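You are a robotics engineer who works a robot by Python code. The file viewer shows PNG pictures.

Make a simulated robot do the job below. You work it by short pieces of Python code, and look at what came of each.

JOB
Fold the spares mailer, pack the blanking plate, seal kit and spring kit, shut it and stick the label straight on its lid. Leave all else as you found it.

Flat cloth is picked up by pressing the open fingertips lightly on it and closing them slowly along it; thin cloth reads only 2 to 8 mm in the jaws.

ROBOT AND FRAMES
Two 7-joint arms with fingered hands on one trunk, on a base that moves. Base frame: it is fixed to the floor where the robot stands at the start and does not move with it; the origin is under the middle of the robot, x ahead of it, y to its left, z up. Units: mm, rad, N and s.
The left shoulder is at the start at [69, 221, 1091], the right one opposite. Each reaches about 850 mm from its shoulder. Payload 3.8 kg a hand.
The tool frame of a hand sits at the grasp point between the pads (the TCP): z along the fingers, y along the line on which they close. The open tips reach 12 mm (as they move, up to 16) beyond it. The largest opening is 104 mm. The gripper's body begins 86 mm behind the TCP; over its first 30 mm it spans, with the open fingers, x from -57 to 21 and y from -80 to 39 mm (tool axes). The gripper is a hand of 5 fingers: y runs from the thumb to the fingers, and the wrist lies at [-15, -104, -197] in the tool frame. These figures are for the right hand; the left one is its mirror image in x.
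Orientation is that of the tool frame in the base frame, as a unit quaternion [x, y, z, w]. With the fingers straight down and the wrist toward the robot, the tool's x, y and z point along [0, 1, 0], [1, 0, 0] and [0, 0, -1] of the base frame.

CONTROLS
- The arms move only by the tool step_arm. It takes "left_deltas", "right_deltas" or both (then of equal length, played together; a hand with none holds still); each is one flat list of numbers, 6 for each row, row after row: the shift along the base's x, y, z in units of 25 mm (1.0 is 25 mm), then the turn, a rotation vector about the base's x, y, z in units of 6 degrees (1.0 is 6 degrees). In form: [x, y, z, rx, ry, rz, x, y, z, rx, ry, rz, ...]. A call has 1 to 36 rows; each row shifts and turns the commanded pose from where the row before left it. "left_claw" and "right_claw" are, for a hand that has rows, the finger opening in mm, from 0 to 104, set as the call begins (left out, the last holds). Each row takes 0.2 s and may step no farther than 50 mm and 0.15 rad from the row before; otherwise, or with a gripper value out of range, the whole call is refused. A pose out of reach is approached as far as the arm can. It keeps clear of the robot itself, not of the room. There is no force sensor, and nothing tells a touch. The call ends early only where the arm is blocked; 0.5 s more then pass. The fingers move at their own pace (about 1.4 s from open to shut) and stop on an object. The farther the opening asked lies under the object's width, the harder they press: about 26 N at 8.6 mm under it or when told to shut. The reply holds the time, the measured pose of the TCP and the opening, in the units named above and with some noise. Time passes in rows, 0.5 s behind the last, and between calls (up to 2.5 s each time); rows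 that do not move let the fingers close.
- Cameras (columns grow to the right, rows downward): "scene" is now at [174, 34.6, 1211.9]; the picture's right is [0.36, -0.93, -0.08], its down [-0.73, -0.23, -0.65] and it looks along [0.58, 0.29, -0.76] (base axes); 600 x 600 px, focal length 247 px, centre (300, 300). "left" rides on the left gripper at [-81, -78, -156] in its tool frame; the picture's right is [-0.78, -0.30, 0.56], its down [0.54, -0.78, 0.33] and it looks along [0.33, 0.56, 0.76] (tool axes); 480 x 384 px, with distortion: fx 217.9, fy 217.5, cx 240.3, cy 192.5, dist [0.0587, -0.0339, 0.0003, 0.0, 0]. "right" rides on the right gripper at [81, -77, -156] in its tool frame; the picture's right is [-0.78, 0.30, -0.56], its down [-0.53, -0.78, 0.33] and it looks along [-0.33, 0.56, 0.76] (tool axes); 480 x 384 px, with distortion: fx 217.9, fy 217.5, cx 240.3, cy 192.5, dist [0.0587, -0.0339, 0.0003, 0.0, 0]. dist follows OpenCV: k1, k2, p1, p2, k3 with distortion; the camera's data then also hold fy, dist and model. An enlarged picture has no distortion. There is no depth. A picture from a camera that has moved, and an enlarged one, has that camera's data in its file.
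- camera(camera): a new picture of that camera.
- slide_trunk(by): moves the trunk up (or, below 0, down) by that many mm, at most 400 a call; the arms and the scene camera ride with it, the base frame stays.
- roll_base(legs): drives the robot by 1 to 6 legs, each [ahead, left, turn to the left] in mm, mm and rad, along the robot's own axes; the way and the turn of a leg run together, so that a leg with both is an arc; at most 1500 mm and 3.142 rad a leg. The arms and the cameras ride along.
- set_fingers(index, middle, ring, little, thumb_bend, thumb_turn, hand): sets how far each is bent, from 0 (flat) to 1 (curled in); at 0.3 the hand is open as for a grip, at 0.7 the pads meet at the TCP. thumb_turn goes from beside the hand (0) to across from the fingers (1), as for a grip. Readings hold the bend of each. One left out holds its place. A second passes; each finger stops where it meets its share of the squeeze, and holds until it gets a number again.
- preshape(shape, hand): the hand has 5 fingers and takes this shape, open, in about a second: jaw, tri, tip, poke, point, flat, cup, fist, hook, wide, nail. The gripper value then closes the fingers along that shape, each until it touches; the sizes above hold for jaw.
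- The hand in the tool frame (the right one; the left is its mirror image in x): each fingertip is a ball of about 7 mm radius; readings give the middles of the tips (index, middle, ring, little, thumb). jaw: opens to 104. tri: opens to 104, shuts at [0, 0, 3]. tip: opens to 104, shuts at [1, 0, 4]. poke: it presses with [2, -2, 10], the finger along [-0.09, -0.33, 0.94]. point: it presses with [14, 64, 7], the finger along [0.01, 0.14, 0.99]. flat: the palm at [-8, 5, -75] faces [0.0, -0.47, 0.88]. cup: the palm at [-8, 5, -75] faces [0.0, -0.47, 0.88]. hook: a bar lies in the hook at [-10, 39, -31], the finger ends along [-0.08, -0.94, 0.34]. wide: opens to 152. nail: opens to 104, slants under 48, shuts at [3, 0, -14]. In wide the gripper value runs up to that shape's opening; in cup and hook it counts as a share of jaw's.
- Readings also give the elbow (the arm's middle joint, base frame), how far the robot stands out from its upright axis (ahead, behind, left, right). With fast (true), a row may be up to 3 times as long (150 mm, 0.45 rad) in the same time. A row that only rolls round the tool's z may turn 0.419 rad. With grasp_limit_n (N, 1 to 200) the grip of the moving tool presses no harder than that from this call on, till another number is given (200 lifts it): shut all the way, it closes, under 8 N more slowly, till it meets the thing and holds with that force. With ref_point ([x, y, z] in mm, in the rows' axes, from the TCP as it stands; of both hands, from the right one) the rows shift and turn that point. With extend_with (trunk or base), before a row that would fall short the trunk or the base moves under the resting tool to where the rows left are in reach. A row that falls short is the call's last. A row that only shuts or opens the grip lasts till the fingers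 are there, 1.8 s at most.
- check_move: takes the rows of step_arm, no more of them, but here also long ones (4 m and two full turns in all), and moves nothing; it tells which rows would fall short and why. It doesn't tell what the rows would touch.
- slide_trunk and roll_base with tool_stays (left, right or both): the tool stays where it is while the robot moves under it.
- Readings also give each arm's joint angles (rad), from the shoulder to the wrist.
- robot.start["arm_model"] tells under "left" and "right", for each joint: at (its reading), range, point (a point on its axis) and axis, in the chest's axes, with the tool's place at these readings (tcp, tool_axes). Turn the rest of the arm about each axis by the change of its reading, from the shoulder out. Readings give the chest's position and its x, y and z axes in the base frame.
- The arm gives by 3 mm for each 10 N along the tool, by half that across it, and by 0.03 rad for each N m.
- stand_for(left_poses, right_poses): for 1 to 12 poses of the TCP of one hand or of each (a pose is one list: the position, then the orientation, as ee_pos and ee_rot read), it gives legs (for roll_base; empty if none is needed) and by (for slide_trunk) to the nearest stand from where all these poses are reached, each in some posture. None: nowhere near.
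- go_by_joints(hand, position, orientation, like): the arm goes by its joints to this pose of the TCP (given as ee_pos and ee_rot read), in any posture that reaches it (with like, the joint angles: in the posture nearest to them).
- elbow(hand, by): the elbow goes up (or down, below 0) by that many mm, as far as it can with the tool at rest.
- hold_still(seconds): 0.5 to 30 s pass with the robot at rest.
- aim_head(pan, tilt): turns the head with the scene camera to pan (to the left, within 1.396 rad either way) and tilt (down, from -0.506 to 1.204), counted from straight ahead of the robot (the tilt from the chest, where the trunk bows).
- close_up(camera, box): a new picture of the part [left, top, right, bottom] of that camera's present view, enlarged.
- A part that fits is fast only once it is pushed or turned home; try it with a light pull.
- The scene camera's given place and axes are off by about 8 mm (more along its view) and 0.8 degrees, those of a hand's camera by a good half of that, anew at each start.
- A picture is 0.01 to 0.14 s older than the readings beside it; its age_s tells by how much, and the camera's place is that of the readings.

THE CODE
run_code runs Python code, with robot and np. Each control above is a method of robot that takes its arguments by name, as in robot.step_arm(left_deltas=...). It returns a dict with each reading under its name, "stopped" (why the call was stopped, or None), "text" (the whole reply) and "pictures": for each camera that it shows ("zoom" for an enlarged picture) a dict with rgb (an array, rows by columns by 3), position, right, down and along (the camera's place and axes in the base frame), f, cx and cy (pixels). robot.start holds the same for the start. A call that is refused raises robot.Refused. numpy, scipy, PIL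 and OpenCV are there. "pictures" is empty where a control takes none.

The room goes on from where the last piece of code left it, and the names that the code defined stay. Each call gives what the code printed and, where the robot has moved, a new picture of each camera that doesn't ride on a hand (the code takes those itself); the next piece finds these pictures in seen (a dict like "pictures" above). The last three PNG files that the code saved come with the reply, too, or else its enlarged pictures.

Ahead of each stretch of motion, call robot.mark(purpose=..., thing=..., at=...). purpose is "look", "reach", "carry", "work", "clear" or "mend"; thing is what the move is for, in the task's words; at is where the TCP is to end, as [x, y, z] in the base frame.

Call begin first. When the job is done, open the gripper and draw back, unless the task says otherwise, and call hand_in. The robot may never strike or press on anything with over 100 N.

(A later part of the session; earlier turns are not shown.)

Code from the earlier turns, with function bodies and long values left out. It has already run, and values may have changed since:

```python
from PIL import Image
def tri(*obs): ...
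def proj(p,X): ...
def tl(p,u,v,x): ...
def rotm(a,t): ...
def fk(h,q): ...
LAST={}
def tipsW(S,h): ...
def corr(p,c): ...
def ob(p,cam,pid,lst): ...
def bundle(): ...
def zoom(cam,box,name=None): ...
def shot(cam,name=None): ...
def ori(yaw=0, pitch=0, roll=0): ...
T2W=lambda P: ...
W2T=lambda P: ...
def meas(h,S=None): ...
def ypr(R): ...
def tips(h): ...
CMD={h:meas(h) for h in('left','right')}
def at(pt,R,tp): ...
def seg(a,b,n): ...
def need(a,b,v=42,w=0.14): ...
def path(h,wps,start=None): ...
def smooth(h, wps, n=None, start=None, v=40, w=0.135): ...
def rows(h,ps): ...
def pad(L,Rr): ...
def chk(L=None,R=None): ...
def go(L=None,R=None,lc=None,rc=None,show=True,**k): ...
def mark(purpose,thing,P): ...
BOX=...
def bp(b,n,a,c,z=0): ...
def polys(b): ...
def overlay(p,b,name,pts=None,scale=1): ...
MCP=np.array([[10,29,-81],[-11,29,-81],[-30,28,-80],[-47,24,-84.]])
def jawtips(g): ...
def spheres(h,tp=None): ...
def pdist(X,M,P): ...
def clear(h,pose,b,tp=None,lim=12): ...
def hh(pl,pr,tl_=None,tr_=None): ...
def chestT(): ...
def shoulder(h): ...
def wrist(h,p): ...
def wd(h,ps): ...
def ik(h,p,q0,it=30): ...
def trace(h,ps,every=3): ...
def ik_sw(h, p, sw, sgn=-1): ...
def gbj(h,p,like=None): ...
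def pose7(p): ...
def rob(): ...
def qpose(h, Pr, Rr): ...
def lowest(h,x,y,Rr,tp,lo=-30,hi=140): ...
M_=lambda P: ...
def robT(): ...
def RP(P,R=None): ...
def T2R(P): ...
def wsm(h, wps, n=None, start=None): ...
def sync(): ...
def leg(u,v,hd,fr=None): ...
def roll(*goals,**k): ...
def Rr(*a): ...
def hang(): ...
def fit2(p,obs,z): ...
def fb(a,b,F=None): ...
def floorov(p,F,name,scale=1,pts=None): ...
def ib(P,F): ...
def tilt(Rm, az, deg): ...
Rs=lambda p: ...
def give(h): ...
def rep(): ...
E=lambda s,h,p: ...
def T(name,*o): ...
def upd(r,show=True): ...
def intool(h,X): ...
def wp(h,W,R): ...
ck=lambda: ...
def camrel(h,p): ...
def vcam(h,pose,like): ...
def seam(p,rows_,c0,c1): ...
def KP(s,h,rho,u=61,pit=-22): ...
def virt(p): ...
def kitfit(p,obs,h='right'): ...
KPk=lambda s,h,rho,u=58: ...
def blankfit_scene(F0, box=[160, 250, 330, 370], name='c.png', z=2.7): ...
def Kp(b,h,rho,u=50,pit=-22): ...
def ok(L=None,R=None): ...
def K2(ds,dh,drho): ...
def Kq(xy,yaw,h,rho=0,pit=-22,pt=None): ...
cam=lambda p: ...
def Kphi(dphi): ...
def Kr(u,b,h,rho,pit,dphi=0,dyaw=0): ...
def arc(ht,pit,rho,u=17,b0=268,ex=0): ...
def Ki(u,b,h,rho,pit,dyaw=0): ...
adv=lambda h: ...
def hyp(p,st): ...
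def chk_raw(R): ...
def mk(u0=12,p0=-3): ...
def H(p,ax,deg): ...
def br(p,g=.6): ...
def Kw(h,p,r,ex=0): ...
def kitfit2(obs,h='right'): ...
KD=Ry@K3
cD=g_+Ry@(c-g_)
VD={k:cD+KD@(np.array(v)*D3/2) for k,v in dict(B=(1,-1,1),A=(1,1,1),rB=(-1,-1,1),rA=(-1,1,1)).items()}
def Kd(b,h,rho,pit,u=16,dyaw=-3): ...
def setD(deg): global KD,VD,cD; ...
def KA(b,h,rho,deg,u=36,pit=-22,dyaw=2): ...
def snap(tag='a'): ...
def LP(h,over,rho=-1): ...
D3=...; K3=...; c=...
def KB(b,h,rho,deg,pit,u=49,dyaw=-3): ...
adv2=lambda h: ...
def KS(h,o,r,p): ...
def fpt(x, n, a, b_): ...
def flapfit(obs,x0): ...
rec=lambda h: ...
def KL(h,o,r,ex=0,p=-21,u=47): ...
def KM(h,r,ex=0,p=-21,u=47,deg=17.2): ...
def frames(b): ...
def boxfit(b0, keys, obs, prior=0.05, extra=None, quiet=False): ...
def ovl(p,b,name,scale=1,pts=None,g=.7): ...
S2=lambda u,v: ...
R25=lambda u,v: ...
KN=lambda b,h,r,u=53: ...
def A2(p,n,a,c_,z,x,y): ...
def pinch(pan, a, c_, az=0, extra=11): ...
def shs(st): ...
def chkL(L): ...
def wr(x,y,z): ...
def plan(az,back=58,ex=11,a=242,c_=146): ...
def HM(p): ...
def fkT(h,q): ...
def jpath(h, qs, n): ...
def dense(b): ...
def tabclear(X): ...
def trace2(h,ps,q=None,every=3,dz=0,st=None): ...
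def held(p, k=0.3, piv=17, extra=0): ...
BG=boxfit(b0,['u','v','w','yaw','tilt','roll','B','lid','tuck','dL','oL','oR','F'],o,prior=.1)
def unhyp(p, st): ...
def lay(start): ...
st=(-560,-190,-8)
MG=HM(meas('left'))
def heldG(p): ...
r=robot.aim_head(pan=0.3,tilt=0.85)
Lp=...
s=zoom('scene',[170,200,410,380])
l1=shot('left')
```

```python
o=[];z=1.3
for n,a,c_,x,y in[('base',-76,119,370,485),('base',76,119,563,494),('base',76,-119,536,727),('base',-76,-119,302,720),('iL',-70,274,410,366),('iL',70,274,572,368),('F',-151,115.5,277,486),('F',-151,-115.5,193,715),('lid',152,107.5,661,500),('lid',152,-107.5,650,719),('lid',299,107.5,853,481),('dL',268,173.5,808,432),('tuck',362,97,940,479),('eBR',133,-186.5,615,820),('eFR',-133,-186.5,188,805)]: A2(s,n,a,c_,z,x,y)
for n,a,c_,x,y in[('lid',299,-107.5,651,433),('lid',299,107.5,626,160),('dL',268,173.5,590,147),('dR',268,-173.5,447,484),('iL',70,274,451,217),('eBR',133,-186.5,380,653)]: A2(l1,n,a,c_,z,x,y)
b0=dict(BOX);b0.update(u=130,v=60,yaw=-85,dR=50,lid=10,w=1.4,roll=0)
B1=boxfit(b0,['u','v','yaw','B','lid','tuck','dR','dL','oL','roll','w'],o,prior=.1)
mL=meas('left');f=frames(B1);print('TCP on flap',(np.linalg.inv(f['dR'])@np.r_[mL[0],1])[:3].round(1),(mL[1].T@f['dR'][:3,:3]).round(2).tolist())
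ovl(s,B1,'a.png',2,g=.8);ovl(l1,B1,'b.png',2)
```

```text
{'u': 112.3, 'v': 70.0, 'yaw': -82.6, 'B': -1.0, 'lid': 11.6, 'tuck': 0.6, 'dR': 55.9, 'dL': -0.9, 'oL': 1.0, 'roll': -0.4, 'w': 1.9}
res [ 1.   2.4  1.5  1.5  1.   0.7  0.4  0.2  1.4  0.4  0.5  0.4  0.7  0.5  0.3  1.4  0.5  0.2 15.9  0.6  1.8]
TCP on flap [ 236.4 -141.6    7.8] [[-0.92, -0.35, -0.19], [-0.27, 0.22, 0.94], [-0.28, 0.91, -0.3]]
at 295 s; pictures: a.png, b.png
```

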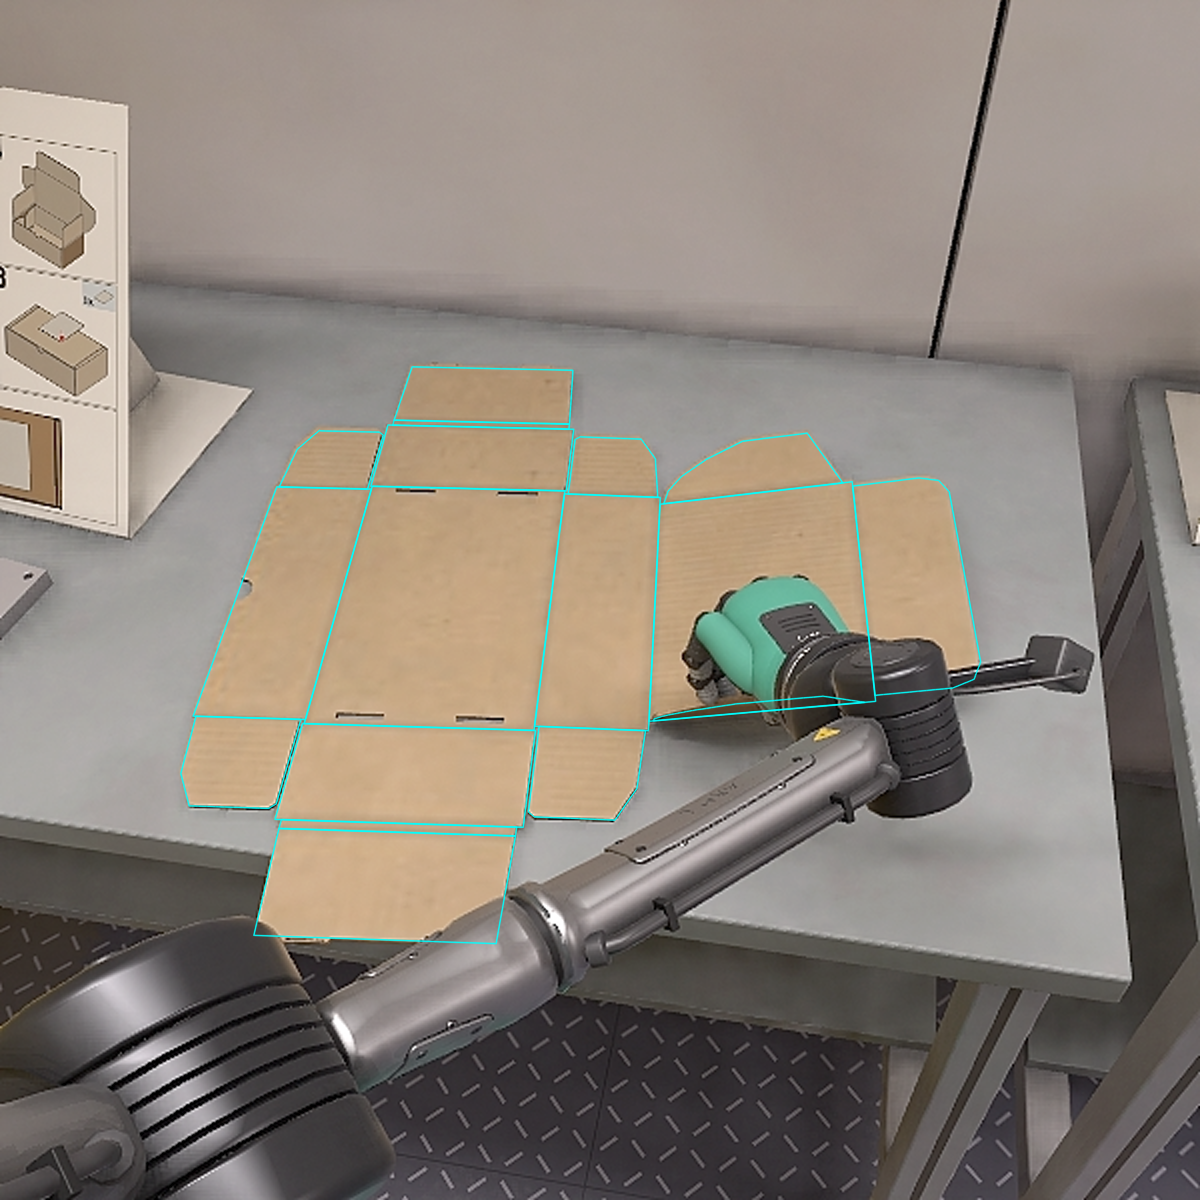

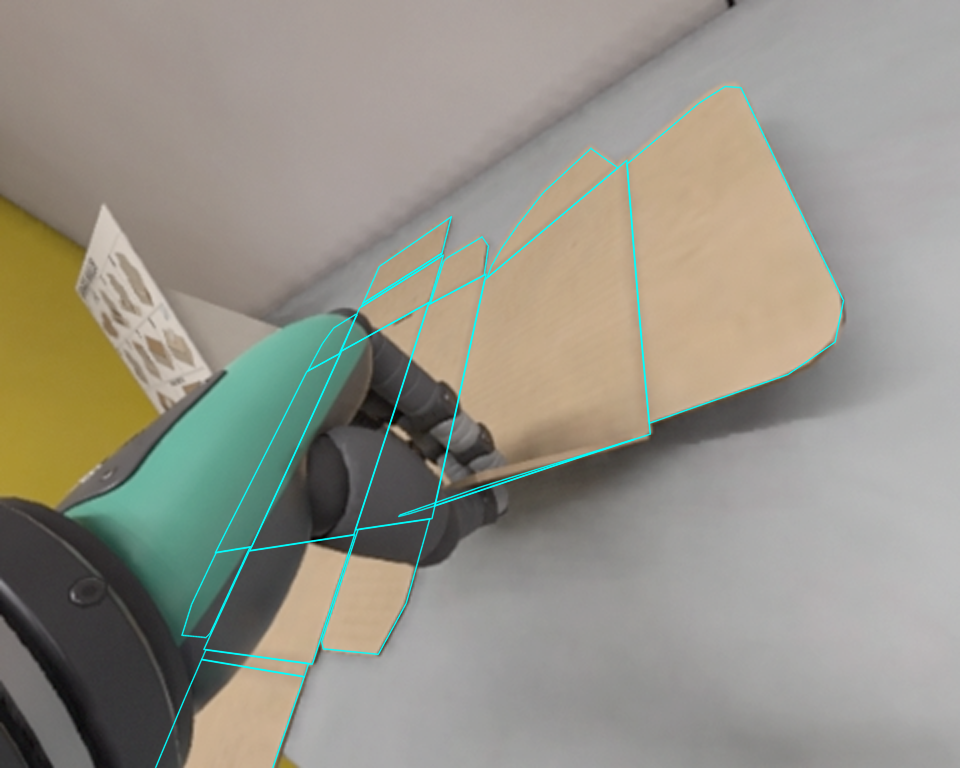

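```python
o_,a_=robT();hd=np.degrees(a_)
c0=CMD['left'];mL=meas('left');bk=np.array([np.cos(np.radians(190)),np.sin(np.radians(190)),0])
p1=(mL[0]+bk*12+[0,0,-2],c0[1]);p2=(mL[0]+bk*26+[0,0,0],ori(24,18,0))
Lp=path('left',[(*p1,3),(*p2,3)])
Lp+=smooth('left',[(mL[0]+bk*50+[0,10,55],ori(20,18,0)),(RP([470,150,849.5+170]),ori(hd-25,5,0))],start=Lp[-1],n=10)
trace2('left',Lp,None,5);ok(Lp);mark('clear','spares mailer blank',Lp[-1][0])
go(Lp,lc=72)
s=zoom('scene',[170,200,410,380]);Image.fromarray(br(s,.8)['rgb']).resize((1200,1200),Image.BICUBIC).save('a.png')
l1=shot('left');Image.fromarray(br(l1)['rgb']).resize((960,768),Image.BICUBIC).save('b.png')
print(c,K3,D3,KD,VD)
```

```text
0 [  51.   -2.  -71.  101.  -60. -121.  147.] e0.00 elbowR [ 169.  198. 1132.] wd [572.]
5 [  41.    5.  -76.  119.  -64. -123.  146.] e0.00 elbowR [ 145.  217. 1116.] wd [548.]
10 [  27.   40.  -69.  186.  -20. -124.   91.] e0.00 elbowR [ 103.  318. 1116.] wd [420.]
15 [  34.   76.  -61.  196.   61. -103.   32.] e0.00 elbowR [ 104.  411. 1173.] wd [397.]
check 16 rows: every row is in reach
left fingertips at the last pose, as now bent (base frame): [[629.0, -170.0, 1018.0], [637.0, -155.0, 1018.0], [643.0, -139.0, 1022.0], [643.0, -124.0, 1033.0], [620.0, -160.0, 1017.0]]
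t 298.4 stopped None
  left [ -76.3 -109.9  172.3] [-32.9   5.2  -0.1] err [-3.4  3.1  2.3] grip 71.5 elbow [-399.  208.  336.] q [  35   80  -64  198   62 -101   36]
  right [-172.3 -590.5  191.9] [-13.2  -0.1  -0.2] err [-1.   3.8  2.1] grip 8.8 elbow [-594. -604.  303.] q [  -8   70    7  206   52 -130   36]
[-9.2 -0.4 32.6] [[ 1.  -0.1 -0.1]
 [ 0.1  1.  -0. ]
 [ 0.1  0.   1. ]] [54.6 14.8 91. ] [[ 0.9 -0.  -0.4]
 [ 0.1  1.  -0. ]
 [ 0.3 -0.   0.9]] {'B': array([-8.2, -6.6, 82.9]), 'A': array([-8.9,  8.2, 82.7]), 'rB': array([-59.3,  -9.4,  63.8]), 'rA': array([-60. ,   5.4,  63.6])}
at 298 s; pictures: scene, a.png, b.png
```

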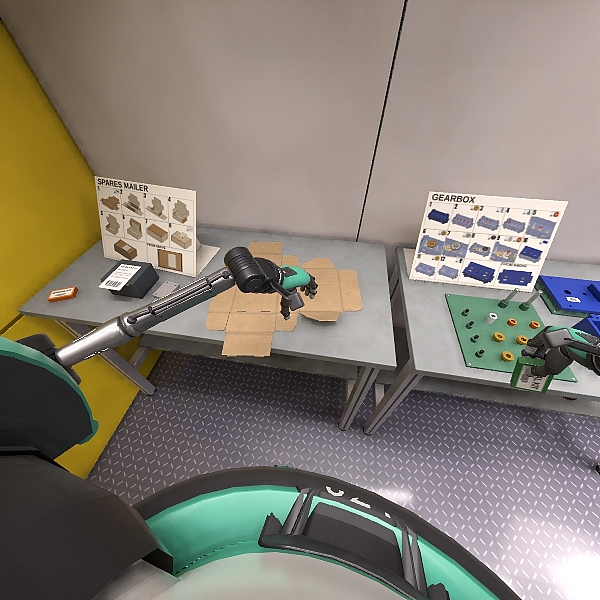

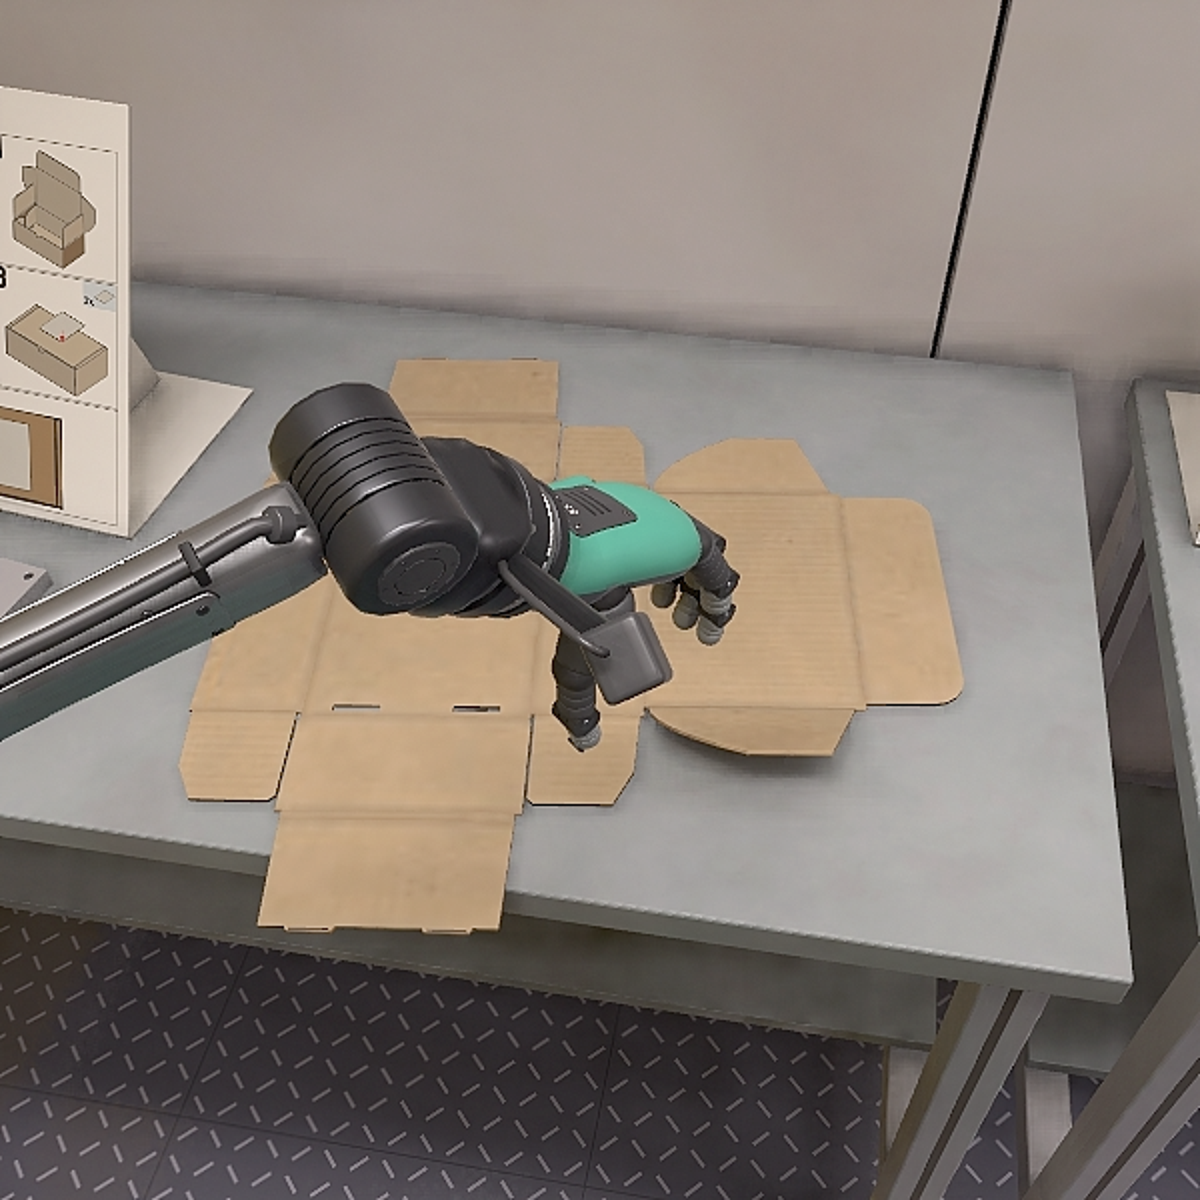

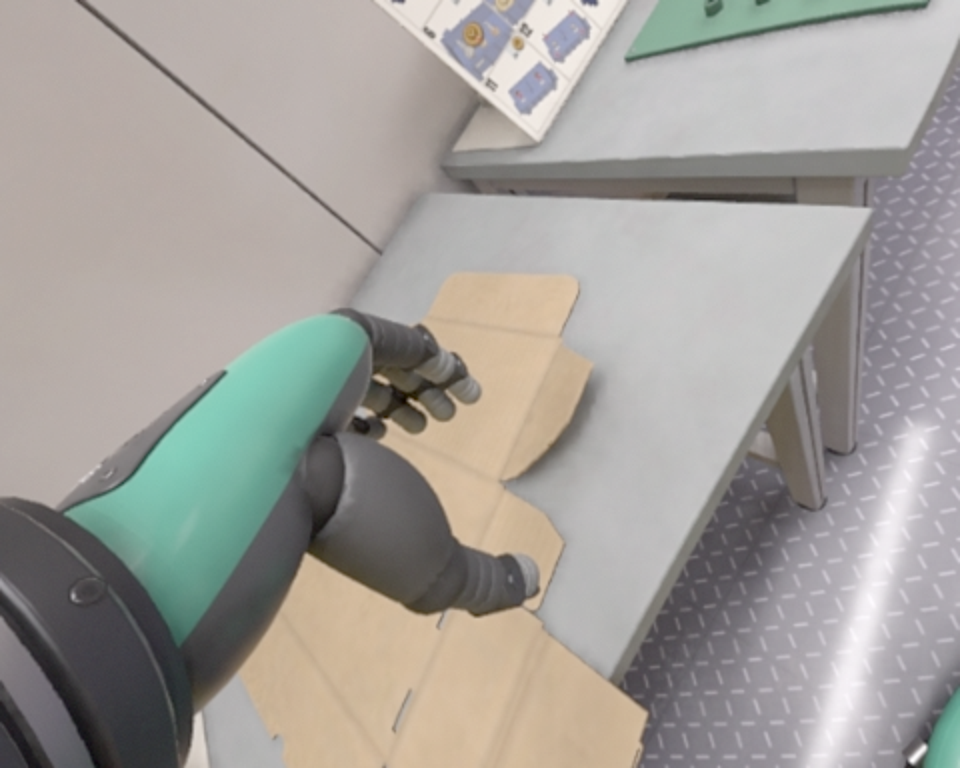

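```python
sync()
o=[];z=1.3
for n,a,c_,x,y in[('base',76,-119,531,715),('base',-76,-119,297,712),('iL',-70,274,396,359),('iL',70,274,557,361),('F',-151,-115.5,190,710),('lid',152,-107.5,646,708),('lid',299,107.5,840,496),('lid',299,-107.5,866,708),('dL',268,173.5,795,439),('dR',268,-173.5,833,754),('dR',216,-173.5,748,752),('eBR',133,-186.5,612,804),('eFR',-133,-186.5,187,798),('iR',-70,-274,258,925),('iR',70,-274,500,929)]: A2(s,n,a,c_,z,x,y)
for n,a,c_,x,y in[('lid',299,-107.5,561,336),('dR',268,-173.5,592,365),('lid',152,-107.5,501,481),('eBR',133,-186.5,563,545),('iR',70,-274,647,714)]: A2(l1,n,a,c_,z,x,y)
b0=dict(B1);b0.update(lid=0,B=0,tuck=0,dR=30,dL=0,oL=0,roll=0,w=1.4)
B1=boxfit(b0,['u','v','yaw','dR','w'],o,prior=.05)
kr=zoom('right',[190,190,290,270]);Image.fromarray(br(kr)['rgb']).resize((960,768),Image.BICUBIC).save('a.png')
ks=zoom('scene',[490,320,590,420]);Image.fromarray(br(ks)['rgb']).resize((900,900),Image.BICUBIC).save('b.png')
mR=meas('right');setD(17.2)
for sx in(1,-1):
  for sy in(1,-1):
    for sz in(1,-1):
        X=cD+KD@(np.array([sx,sy,sz])*D3/2);W=T2W(mR[0]+mR[1]@X);print((sx,sy,sz),X.round(),(proj(kr,W)[0]*2).round(),(proj(ks,W)[0]*1.5).round())
```

```text
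{'u': 119.6, 'v': 77.9, 'yaw': -81.3, 'dR': 25.3, 'w': 2.8}
res [1.3 2.1 1.6 1.2 0.7 1.5 2.1 0.4 0.8 0.7 0.5 0.3 0.4 0.9 1.1 0.9 1.2 1.3 1.8 0.6]
(1, 1, 1) [-9.  8. 83.] [164. 506.] [171. 546.]
(1, 1, -1) [23.  9. -3.] [287. 192.] [246. 332.]
(1, -1, 1) [-8. -7. 83.] [113. 615.] [174. 599.]
(1, -1, -1) [24. -6. -2.] [220. 332.] [252. 387.]
(-1, 1, 1) [-60.   5.  64.] [562. 685.] [470. 603.]
(-1, 1, -1) [-28.   6. -22.] [845. 445.] [586. 382.]
(-1, -1, 1) [-59.  -9.  64.] [523. 799.] [479. 660.]
(-1, -1, -1) [-27.  -9. -21.] [803. 596.] [598. 442.]
at 298 s; pictures: a.png, b.png
```

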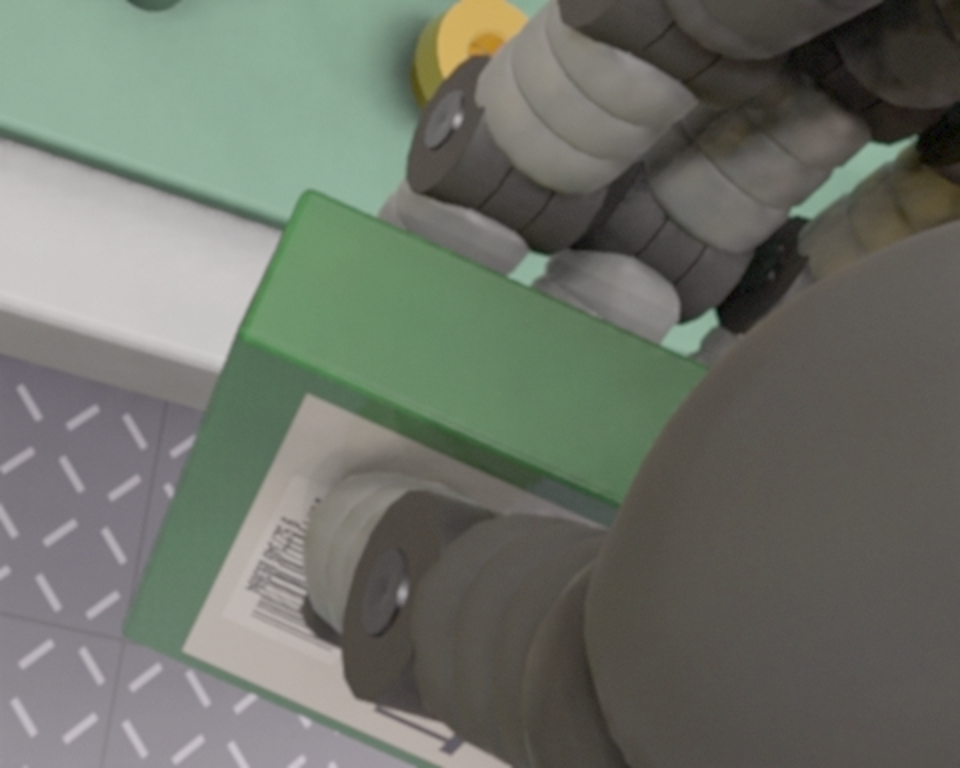

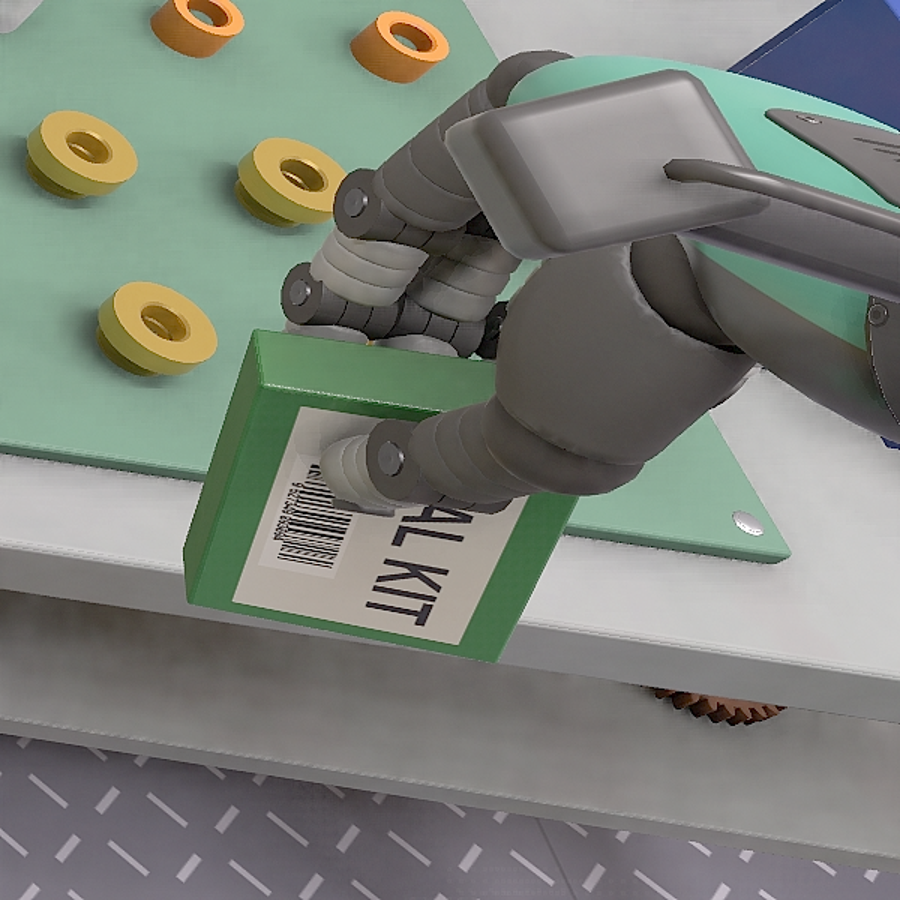

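```python
def kitobs():
    ob=[(kr,(1,1,-1),308/2,190/2,.3),(kr,(1,-1,-1),242/2,337/2,.3),(kr,(1,-1,1),124/2,636/2,.3),
        (ks,(1,1,-1),254/1.5,330/1.5,.3),(ks,(1,-1,-1),261/1.5,385/1.5,.3),(ks,(1,-1,1),187/1.5,601/1.5,.3),(ks,(1,1,1),183/1.5,552/1.5,.3),(ks,(-1,-1,1),497/1.5,662/1.5,.3)]
    return ob
cK,KK,DK=kitfit2(kitobs())
print('pinch in kit frame',(np.array([0,0,3.])-cK)@KK)
st=(-460,0,0);print(unhyp(CMD['left'],st)[0],unhyp(CMD['right'],st)[0])
mark('carry','seal kit',unhyp(CMD['right'],st)[0])
r=roll(st)
r=robot.slide_trunk(by=-110,tool_stays='both');upd(r,False);sync();upd(r);print(shoulder('left'),shoulder('right'),r['text'].split('\n')[-1])
r=robot.aim_head(pan=0.0,tilt=0.85);upd(r,False);sync()
print(MCP)
```

```text
kit [-18.8  -1.2  28.2] [  0.9 -21.1   2.6] [53.4 15.1 91.2] [-0.3  0.1 -0.4 -0.4  0.4 -0.1  0.5 -0.2  0.5 -0.   0.6  0.8  0.4 -0.2 -1.2  0.  -0.   1.4  0.1 -0.3]
pinch in kit frame [  8.5   0.2 -30.3]
[  6.3 152.6 172.3] [ -23.5 -336.7  191.9]
t 300.6 stopped None
  left [  7.  154.1 171.9] [-24.7   5.2  -0.1] err [0. 0. 0.] grip 71.5 elbow [-357.  422.  331.] q [  35   80  -64  198   61 -101   36]
  right [ -23.5 -336.4  191.3] [-5.3 -0.1 -0.2] err [0. 0. 0.] grip 8.8 elbow [-437. -410.  307.] q [  -8   70    7  206   52 -130   36]
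robot [-462.7    1.4] 0.2 [539.0, 359.0, 499.0, 483.0]
t 303.0 stopped None
  left [  6.1 152.9 172.1] [-24.7   5.4   0.1] err [0. 0. 0.] grip 71.5 elbow [-323.  430.  247.] q [  53   85  -53  215   78 -128   40]
  right [ -22.2 -336.8  194.5] [-5.3  0.1 -0.3] err [0. 0. 0.] grip 9.4 elbow [-393. -429.  216.] q [  13   79   16  220   69 -160   40]
[-440.5  222.7  416. ] [-440.  -219.5  416. ] head pan, tilt: [0.298, 0.852]
[[ 10.  29. -81.]
 [-11.  29. -81.]
 [-30.  28. -80.]
 [-47.  24. -84.]]
at 304 s; pictures: scene
```

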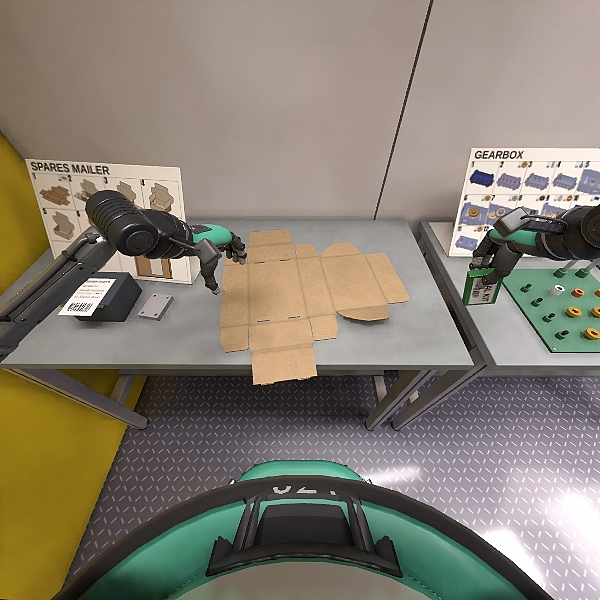

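```python
az=np.radians(-4);ez=np.array([np.cos(az),np.sin(az),0]);ex=np.array([0,0,-1.]);ey=np.cross(ez,ex)
Rk=np.c_[ex,ey,ez];Rh=Rk@KK.T;Ck=np.array([18,-338,DK[0]/2])
PK=(Ck-Rh@cK,Rh);print(PK[0],ypr(Rh),wrist('right',PK))
def lowest(h,p,tp=None):
    n,X,r=spheres(h,tp);X=X@p[1].T+p[0];d=np.where(X[:,0]>-113,X[:,2],np.hypot(X[:,0]+113,np.maximum(X[:,2],0)))-r;i=d.argmin();return n[i],round(float(d[i]),1)
up=lambda p,d:(p[0]+np.array([0,0,d],float),p[1])
Rp=smooth('right',[up(PK,70)],n=15);Rp+=path('right',[(*up(PK,12),3)],start=Rp[-1])
print([lowest('right',p) for p in Rp[::3]],lowest('right',PK));trace2('right',Rp,None,5)
ok(None,Rp);mark('carry','seal kit',PK[0])
go(None,Rp)
k1=zoom('right',[150,150,350,310]);Image.fromarray(br(k1)['rgb']).resize((960,768),Image.BICUBIC).save('a.png')
k2=zoom('scene',[390,250,510,370]);Image.fromarray(br(k2)['rgb']).resize((900,900),Image.BICUBIC).save('b.png')
mR=meas('right')
print([(mR[0]+mR[1]@(cK+KK@(np.array([1,sy,sz])*DK/2))).round(1) for sy in(1,-1) for sz in(1,-1)])
```

```text
[ -15.  -335.6   19.3] [ 87.3  -2.3 -68.9] [-198.2 -428.   108.5]
[('thumbtip', 173.4), ('thumbtip', 151.3), ('thumbtip', 130.4), ('thumbtip', 110.9), ('indextip', 90.8), ('indextip', 56.4)] ('indextip', 5.7)
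0 [   4.   80.   18.  223.   66. -149.   31.] e0.00 elbowR [  52. -433. 1065.] wd [328.]
5 [-36.  82.  29. 230.  62. -91. -23.] e0.00 elbowR [ -28. -439. 1076.] wd [308.]
10 [-76. 111.  35. 217.  85. -18. -83.] e0.00 elbowR [ -46. -486. 1160.] wd [343.]
15 [-106.  162.   26.  190.  101.   49. -120.] e0.00 elbowR [  55. -512. 1250.] wd [410.]
17 [-115.  214.   -0.  179.  157.   98. -142.] e0.12 elbowR [ 179. -467. 1297.] wd [435.]
check 18 rows: every row is in reach
right fingertips at the last pose, as now bent (base frame): [[757.0, -346.0, 875.0], [763.0, -344.0, 890.0], [765.0, -343.0, 907.0], [760.0, -346.0, 925.0], [766.0, -371.0, 881.0]]
t 308.4 stopped None
  left [  6.3 152.4 172.3] [-24.7   5.2  -0.1] err [ 0.1  0.2 -0.2] grip 71.5 elbow [-319.  431.  246.] q [  53   85  -53  215   78 -128   40]
  right [ -15.3 -335.5   32.6] [ 87.3  -2.2 -68.9] err [-0.3  0.1  1.3] grip 9.9 elbow [-445. -500.  327.] q [-36 132 -35 180  45  38 -85]
[array([  63.7, -333.6,   13.2]), array([ -27.3, -327.1,   13.3]), array([  62.6, -348.7,   13.2]), array([ -28.3, -342.2,   13.3])]
at 308 s; pictures: scene, a.png, b.png
```

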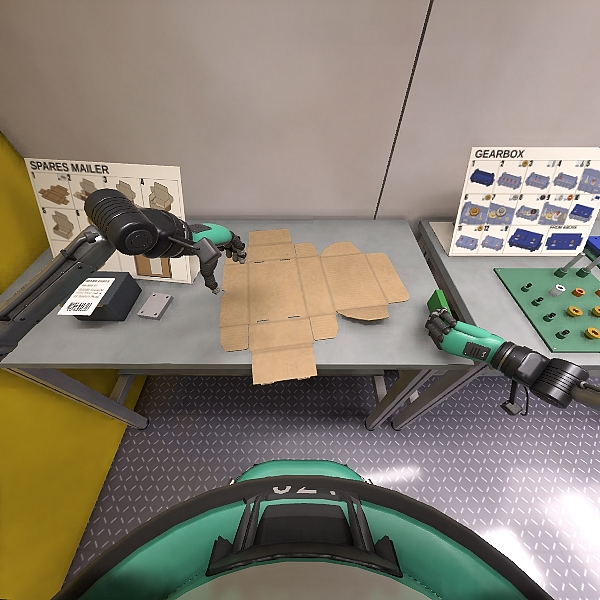

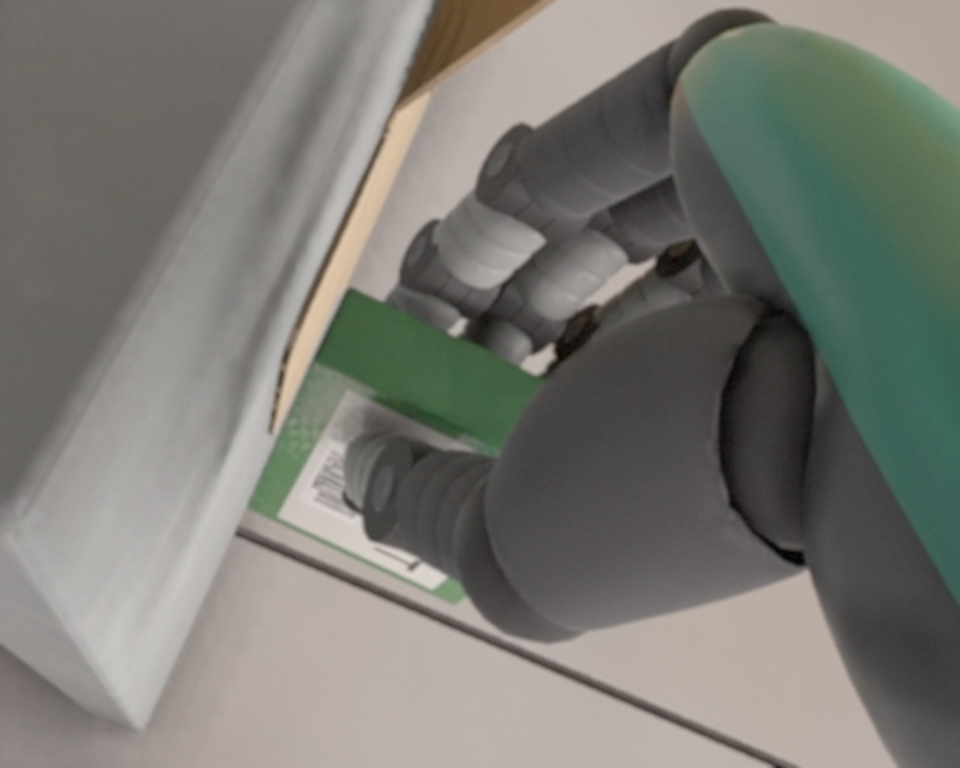

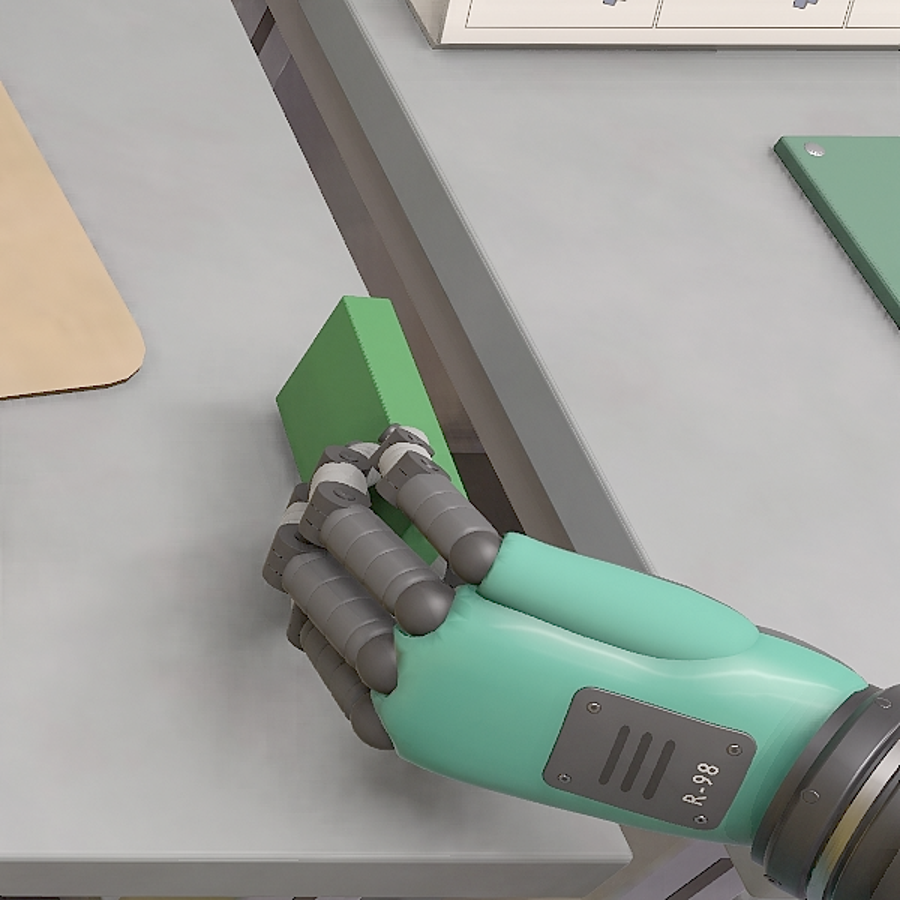

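```python
c0=CMD['right'];Rp=path('right',[(*up(c0,-14.5),3)]);ok(None,Rp);go(None,Rp)
mark('clear','seal kit',CMD['right'][0])
go(None,[CMD['right']]*2,rc=56)
k1=zoom('right',[150,150,350,310]);Image.fromarray(br(k1)['rgb']).resize((960,768),Image.BICUBIC).save('a.png')
k2=zoom('scene',[390,250,510,370]);Image.fromarray(br(k2)['rgb']).resize((900,900),Image.BICUBIC).save('b.png')
ps=zoom('scene',[210,215,420,395]);Image.fromarray(br(ps,.8)['rgb']).resize((1200,1200),Image.BICUBIC).save('c.png')
```

```text
check 3 rows: every row is in reach
right fingertips at the last pose, as now bent (base frame): [[757.0, -346.0, 860.0], [763.0, -344.0, 875.0], [765.0, -343.0, 893.0], [760.0, -347.0, 910.0], [766.0, -371.0, 867.0]]
t 309.5 stopped None
  left [  5.9 152.6 172.4] [-24.7   5.4  -0.1] err [-0.4  0.4 -0.1] grip 71.5 elbow [-321.  433.  245.] q [  53   85  -53  215   78 -128   40]
  right [ -15.  -334.2   19.6] [ 87.1  -2.1 -69.1] err [0.  1.3 2.8] grip 9.9 elbow [-451. -497.  316.] q [-29 128 -41 176  40  39 -83]
t 311.3 stopped None
  left [  6.3 152.3 172.2] [-24.7   5.2  -0.1] err [ 0.   0.1 -0.3] grip 71.5 elbow [-321.  433.  245.] q [  53   85  -53  215   78 -128   40]
  right [ -14.9 -334.6   18. ] [ 87.3  -2.2 -68.9] err [0.1 1.  1.2] grip 55.7 elbow [-444. -498.  318.] q [-29 128 -41 176  40  39 -83]
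at 311 s; pictures: scene, a.png, b.png, c.png
```

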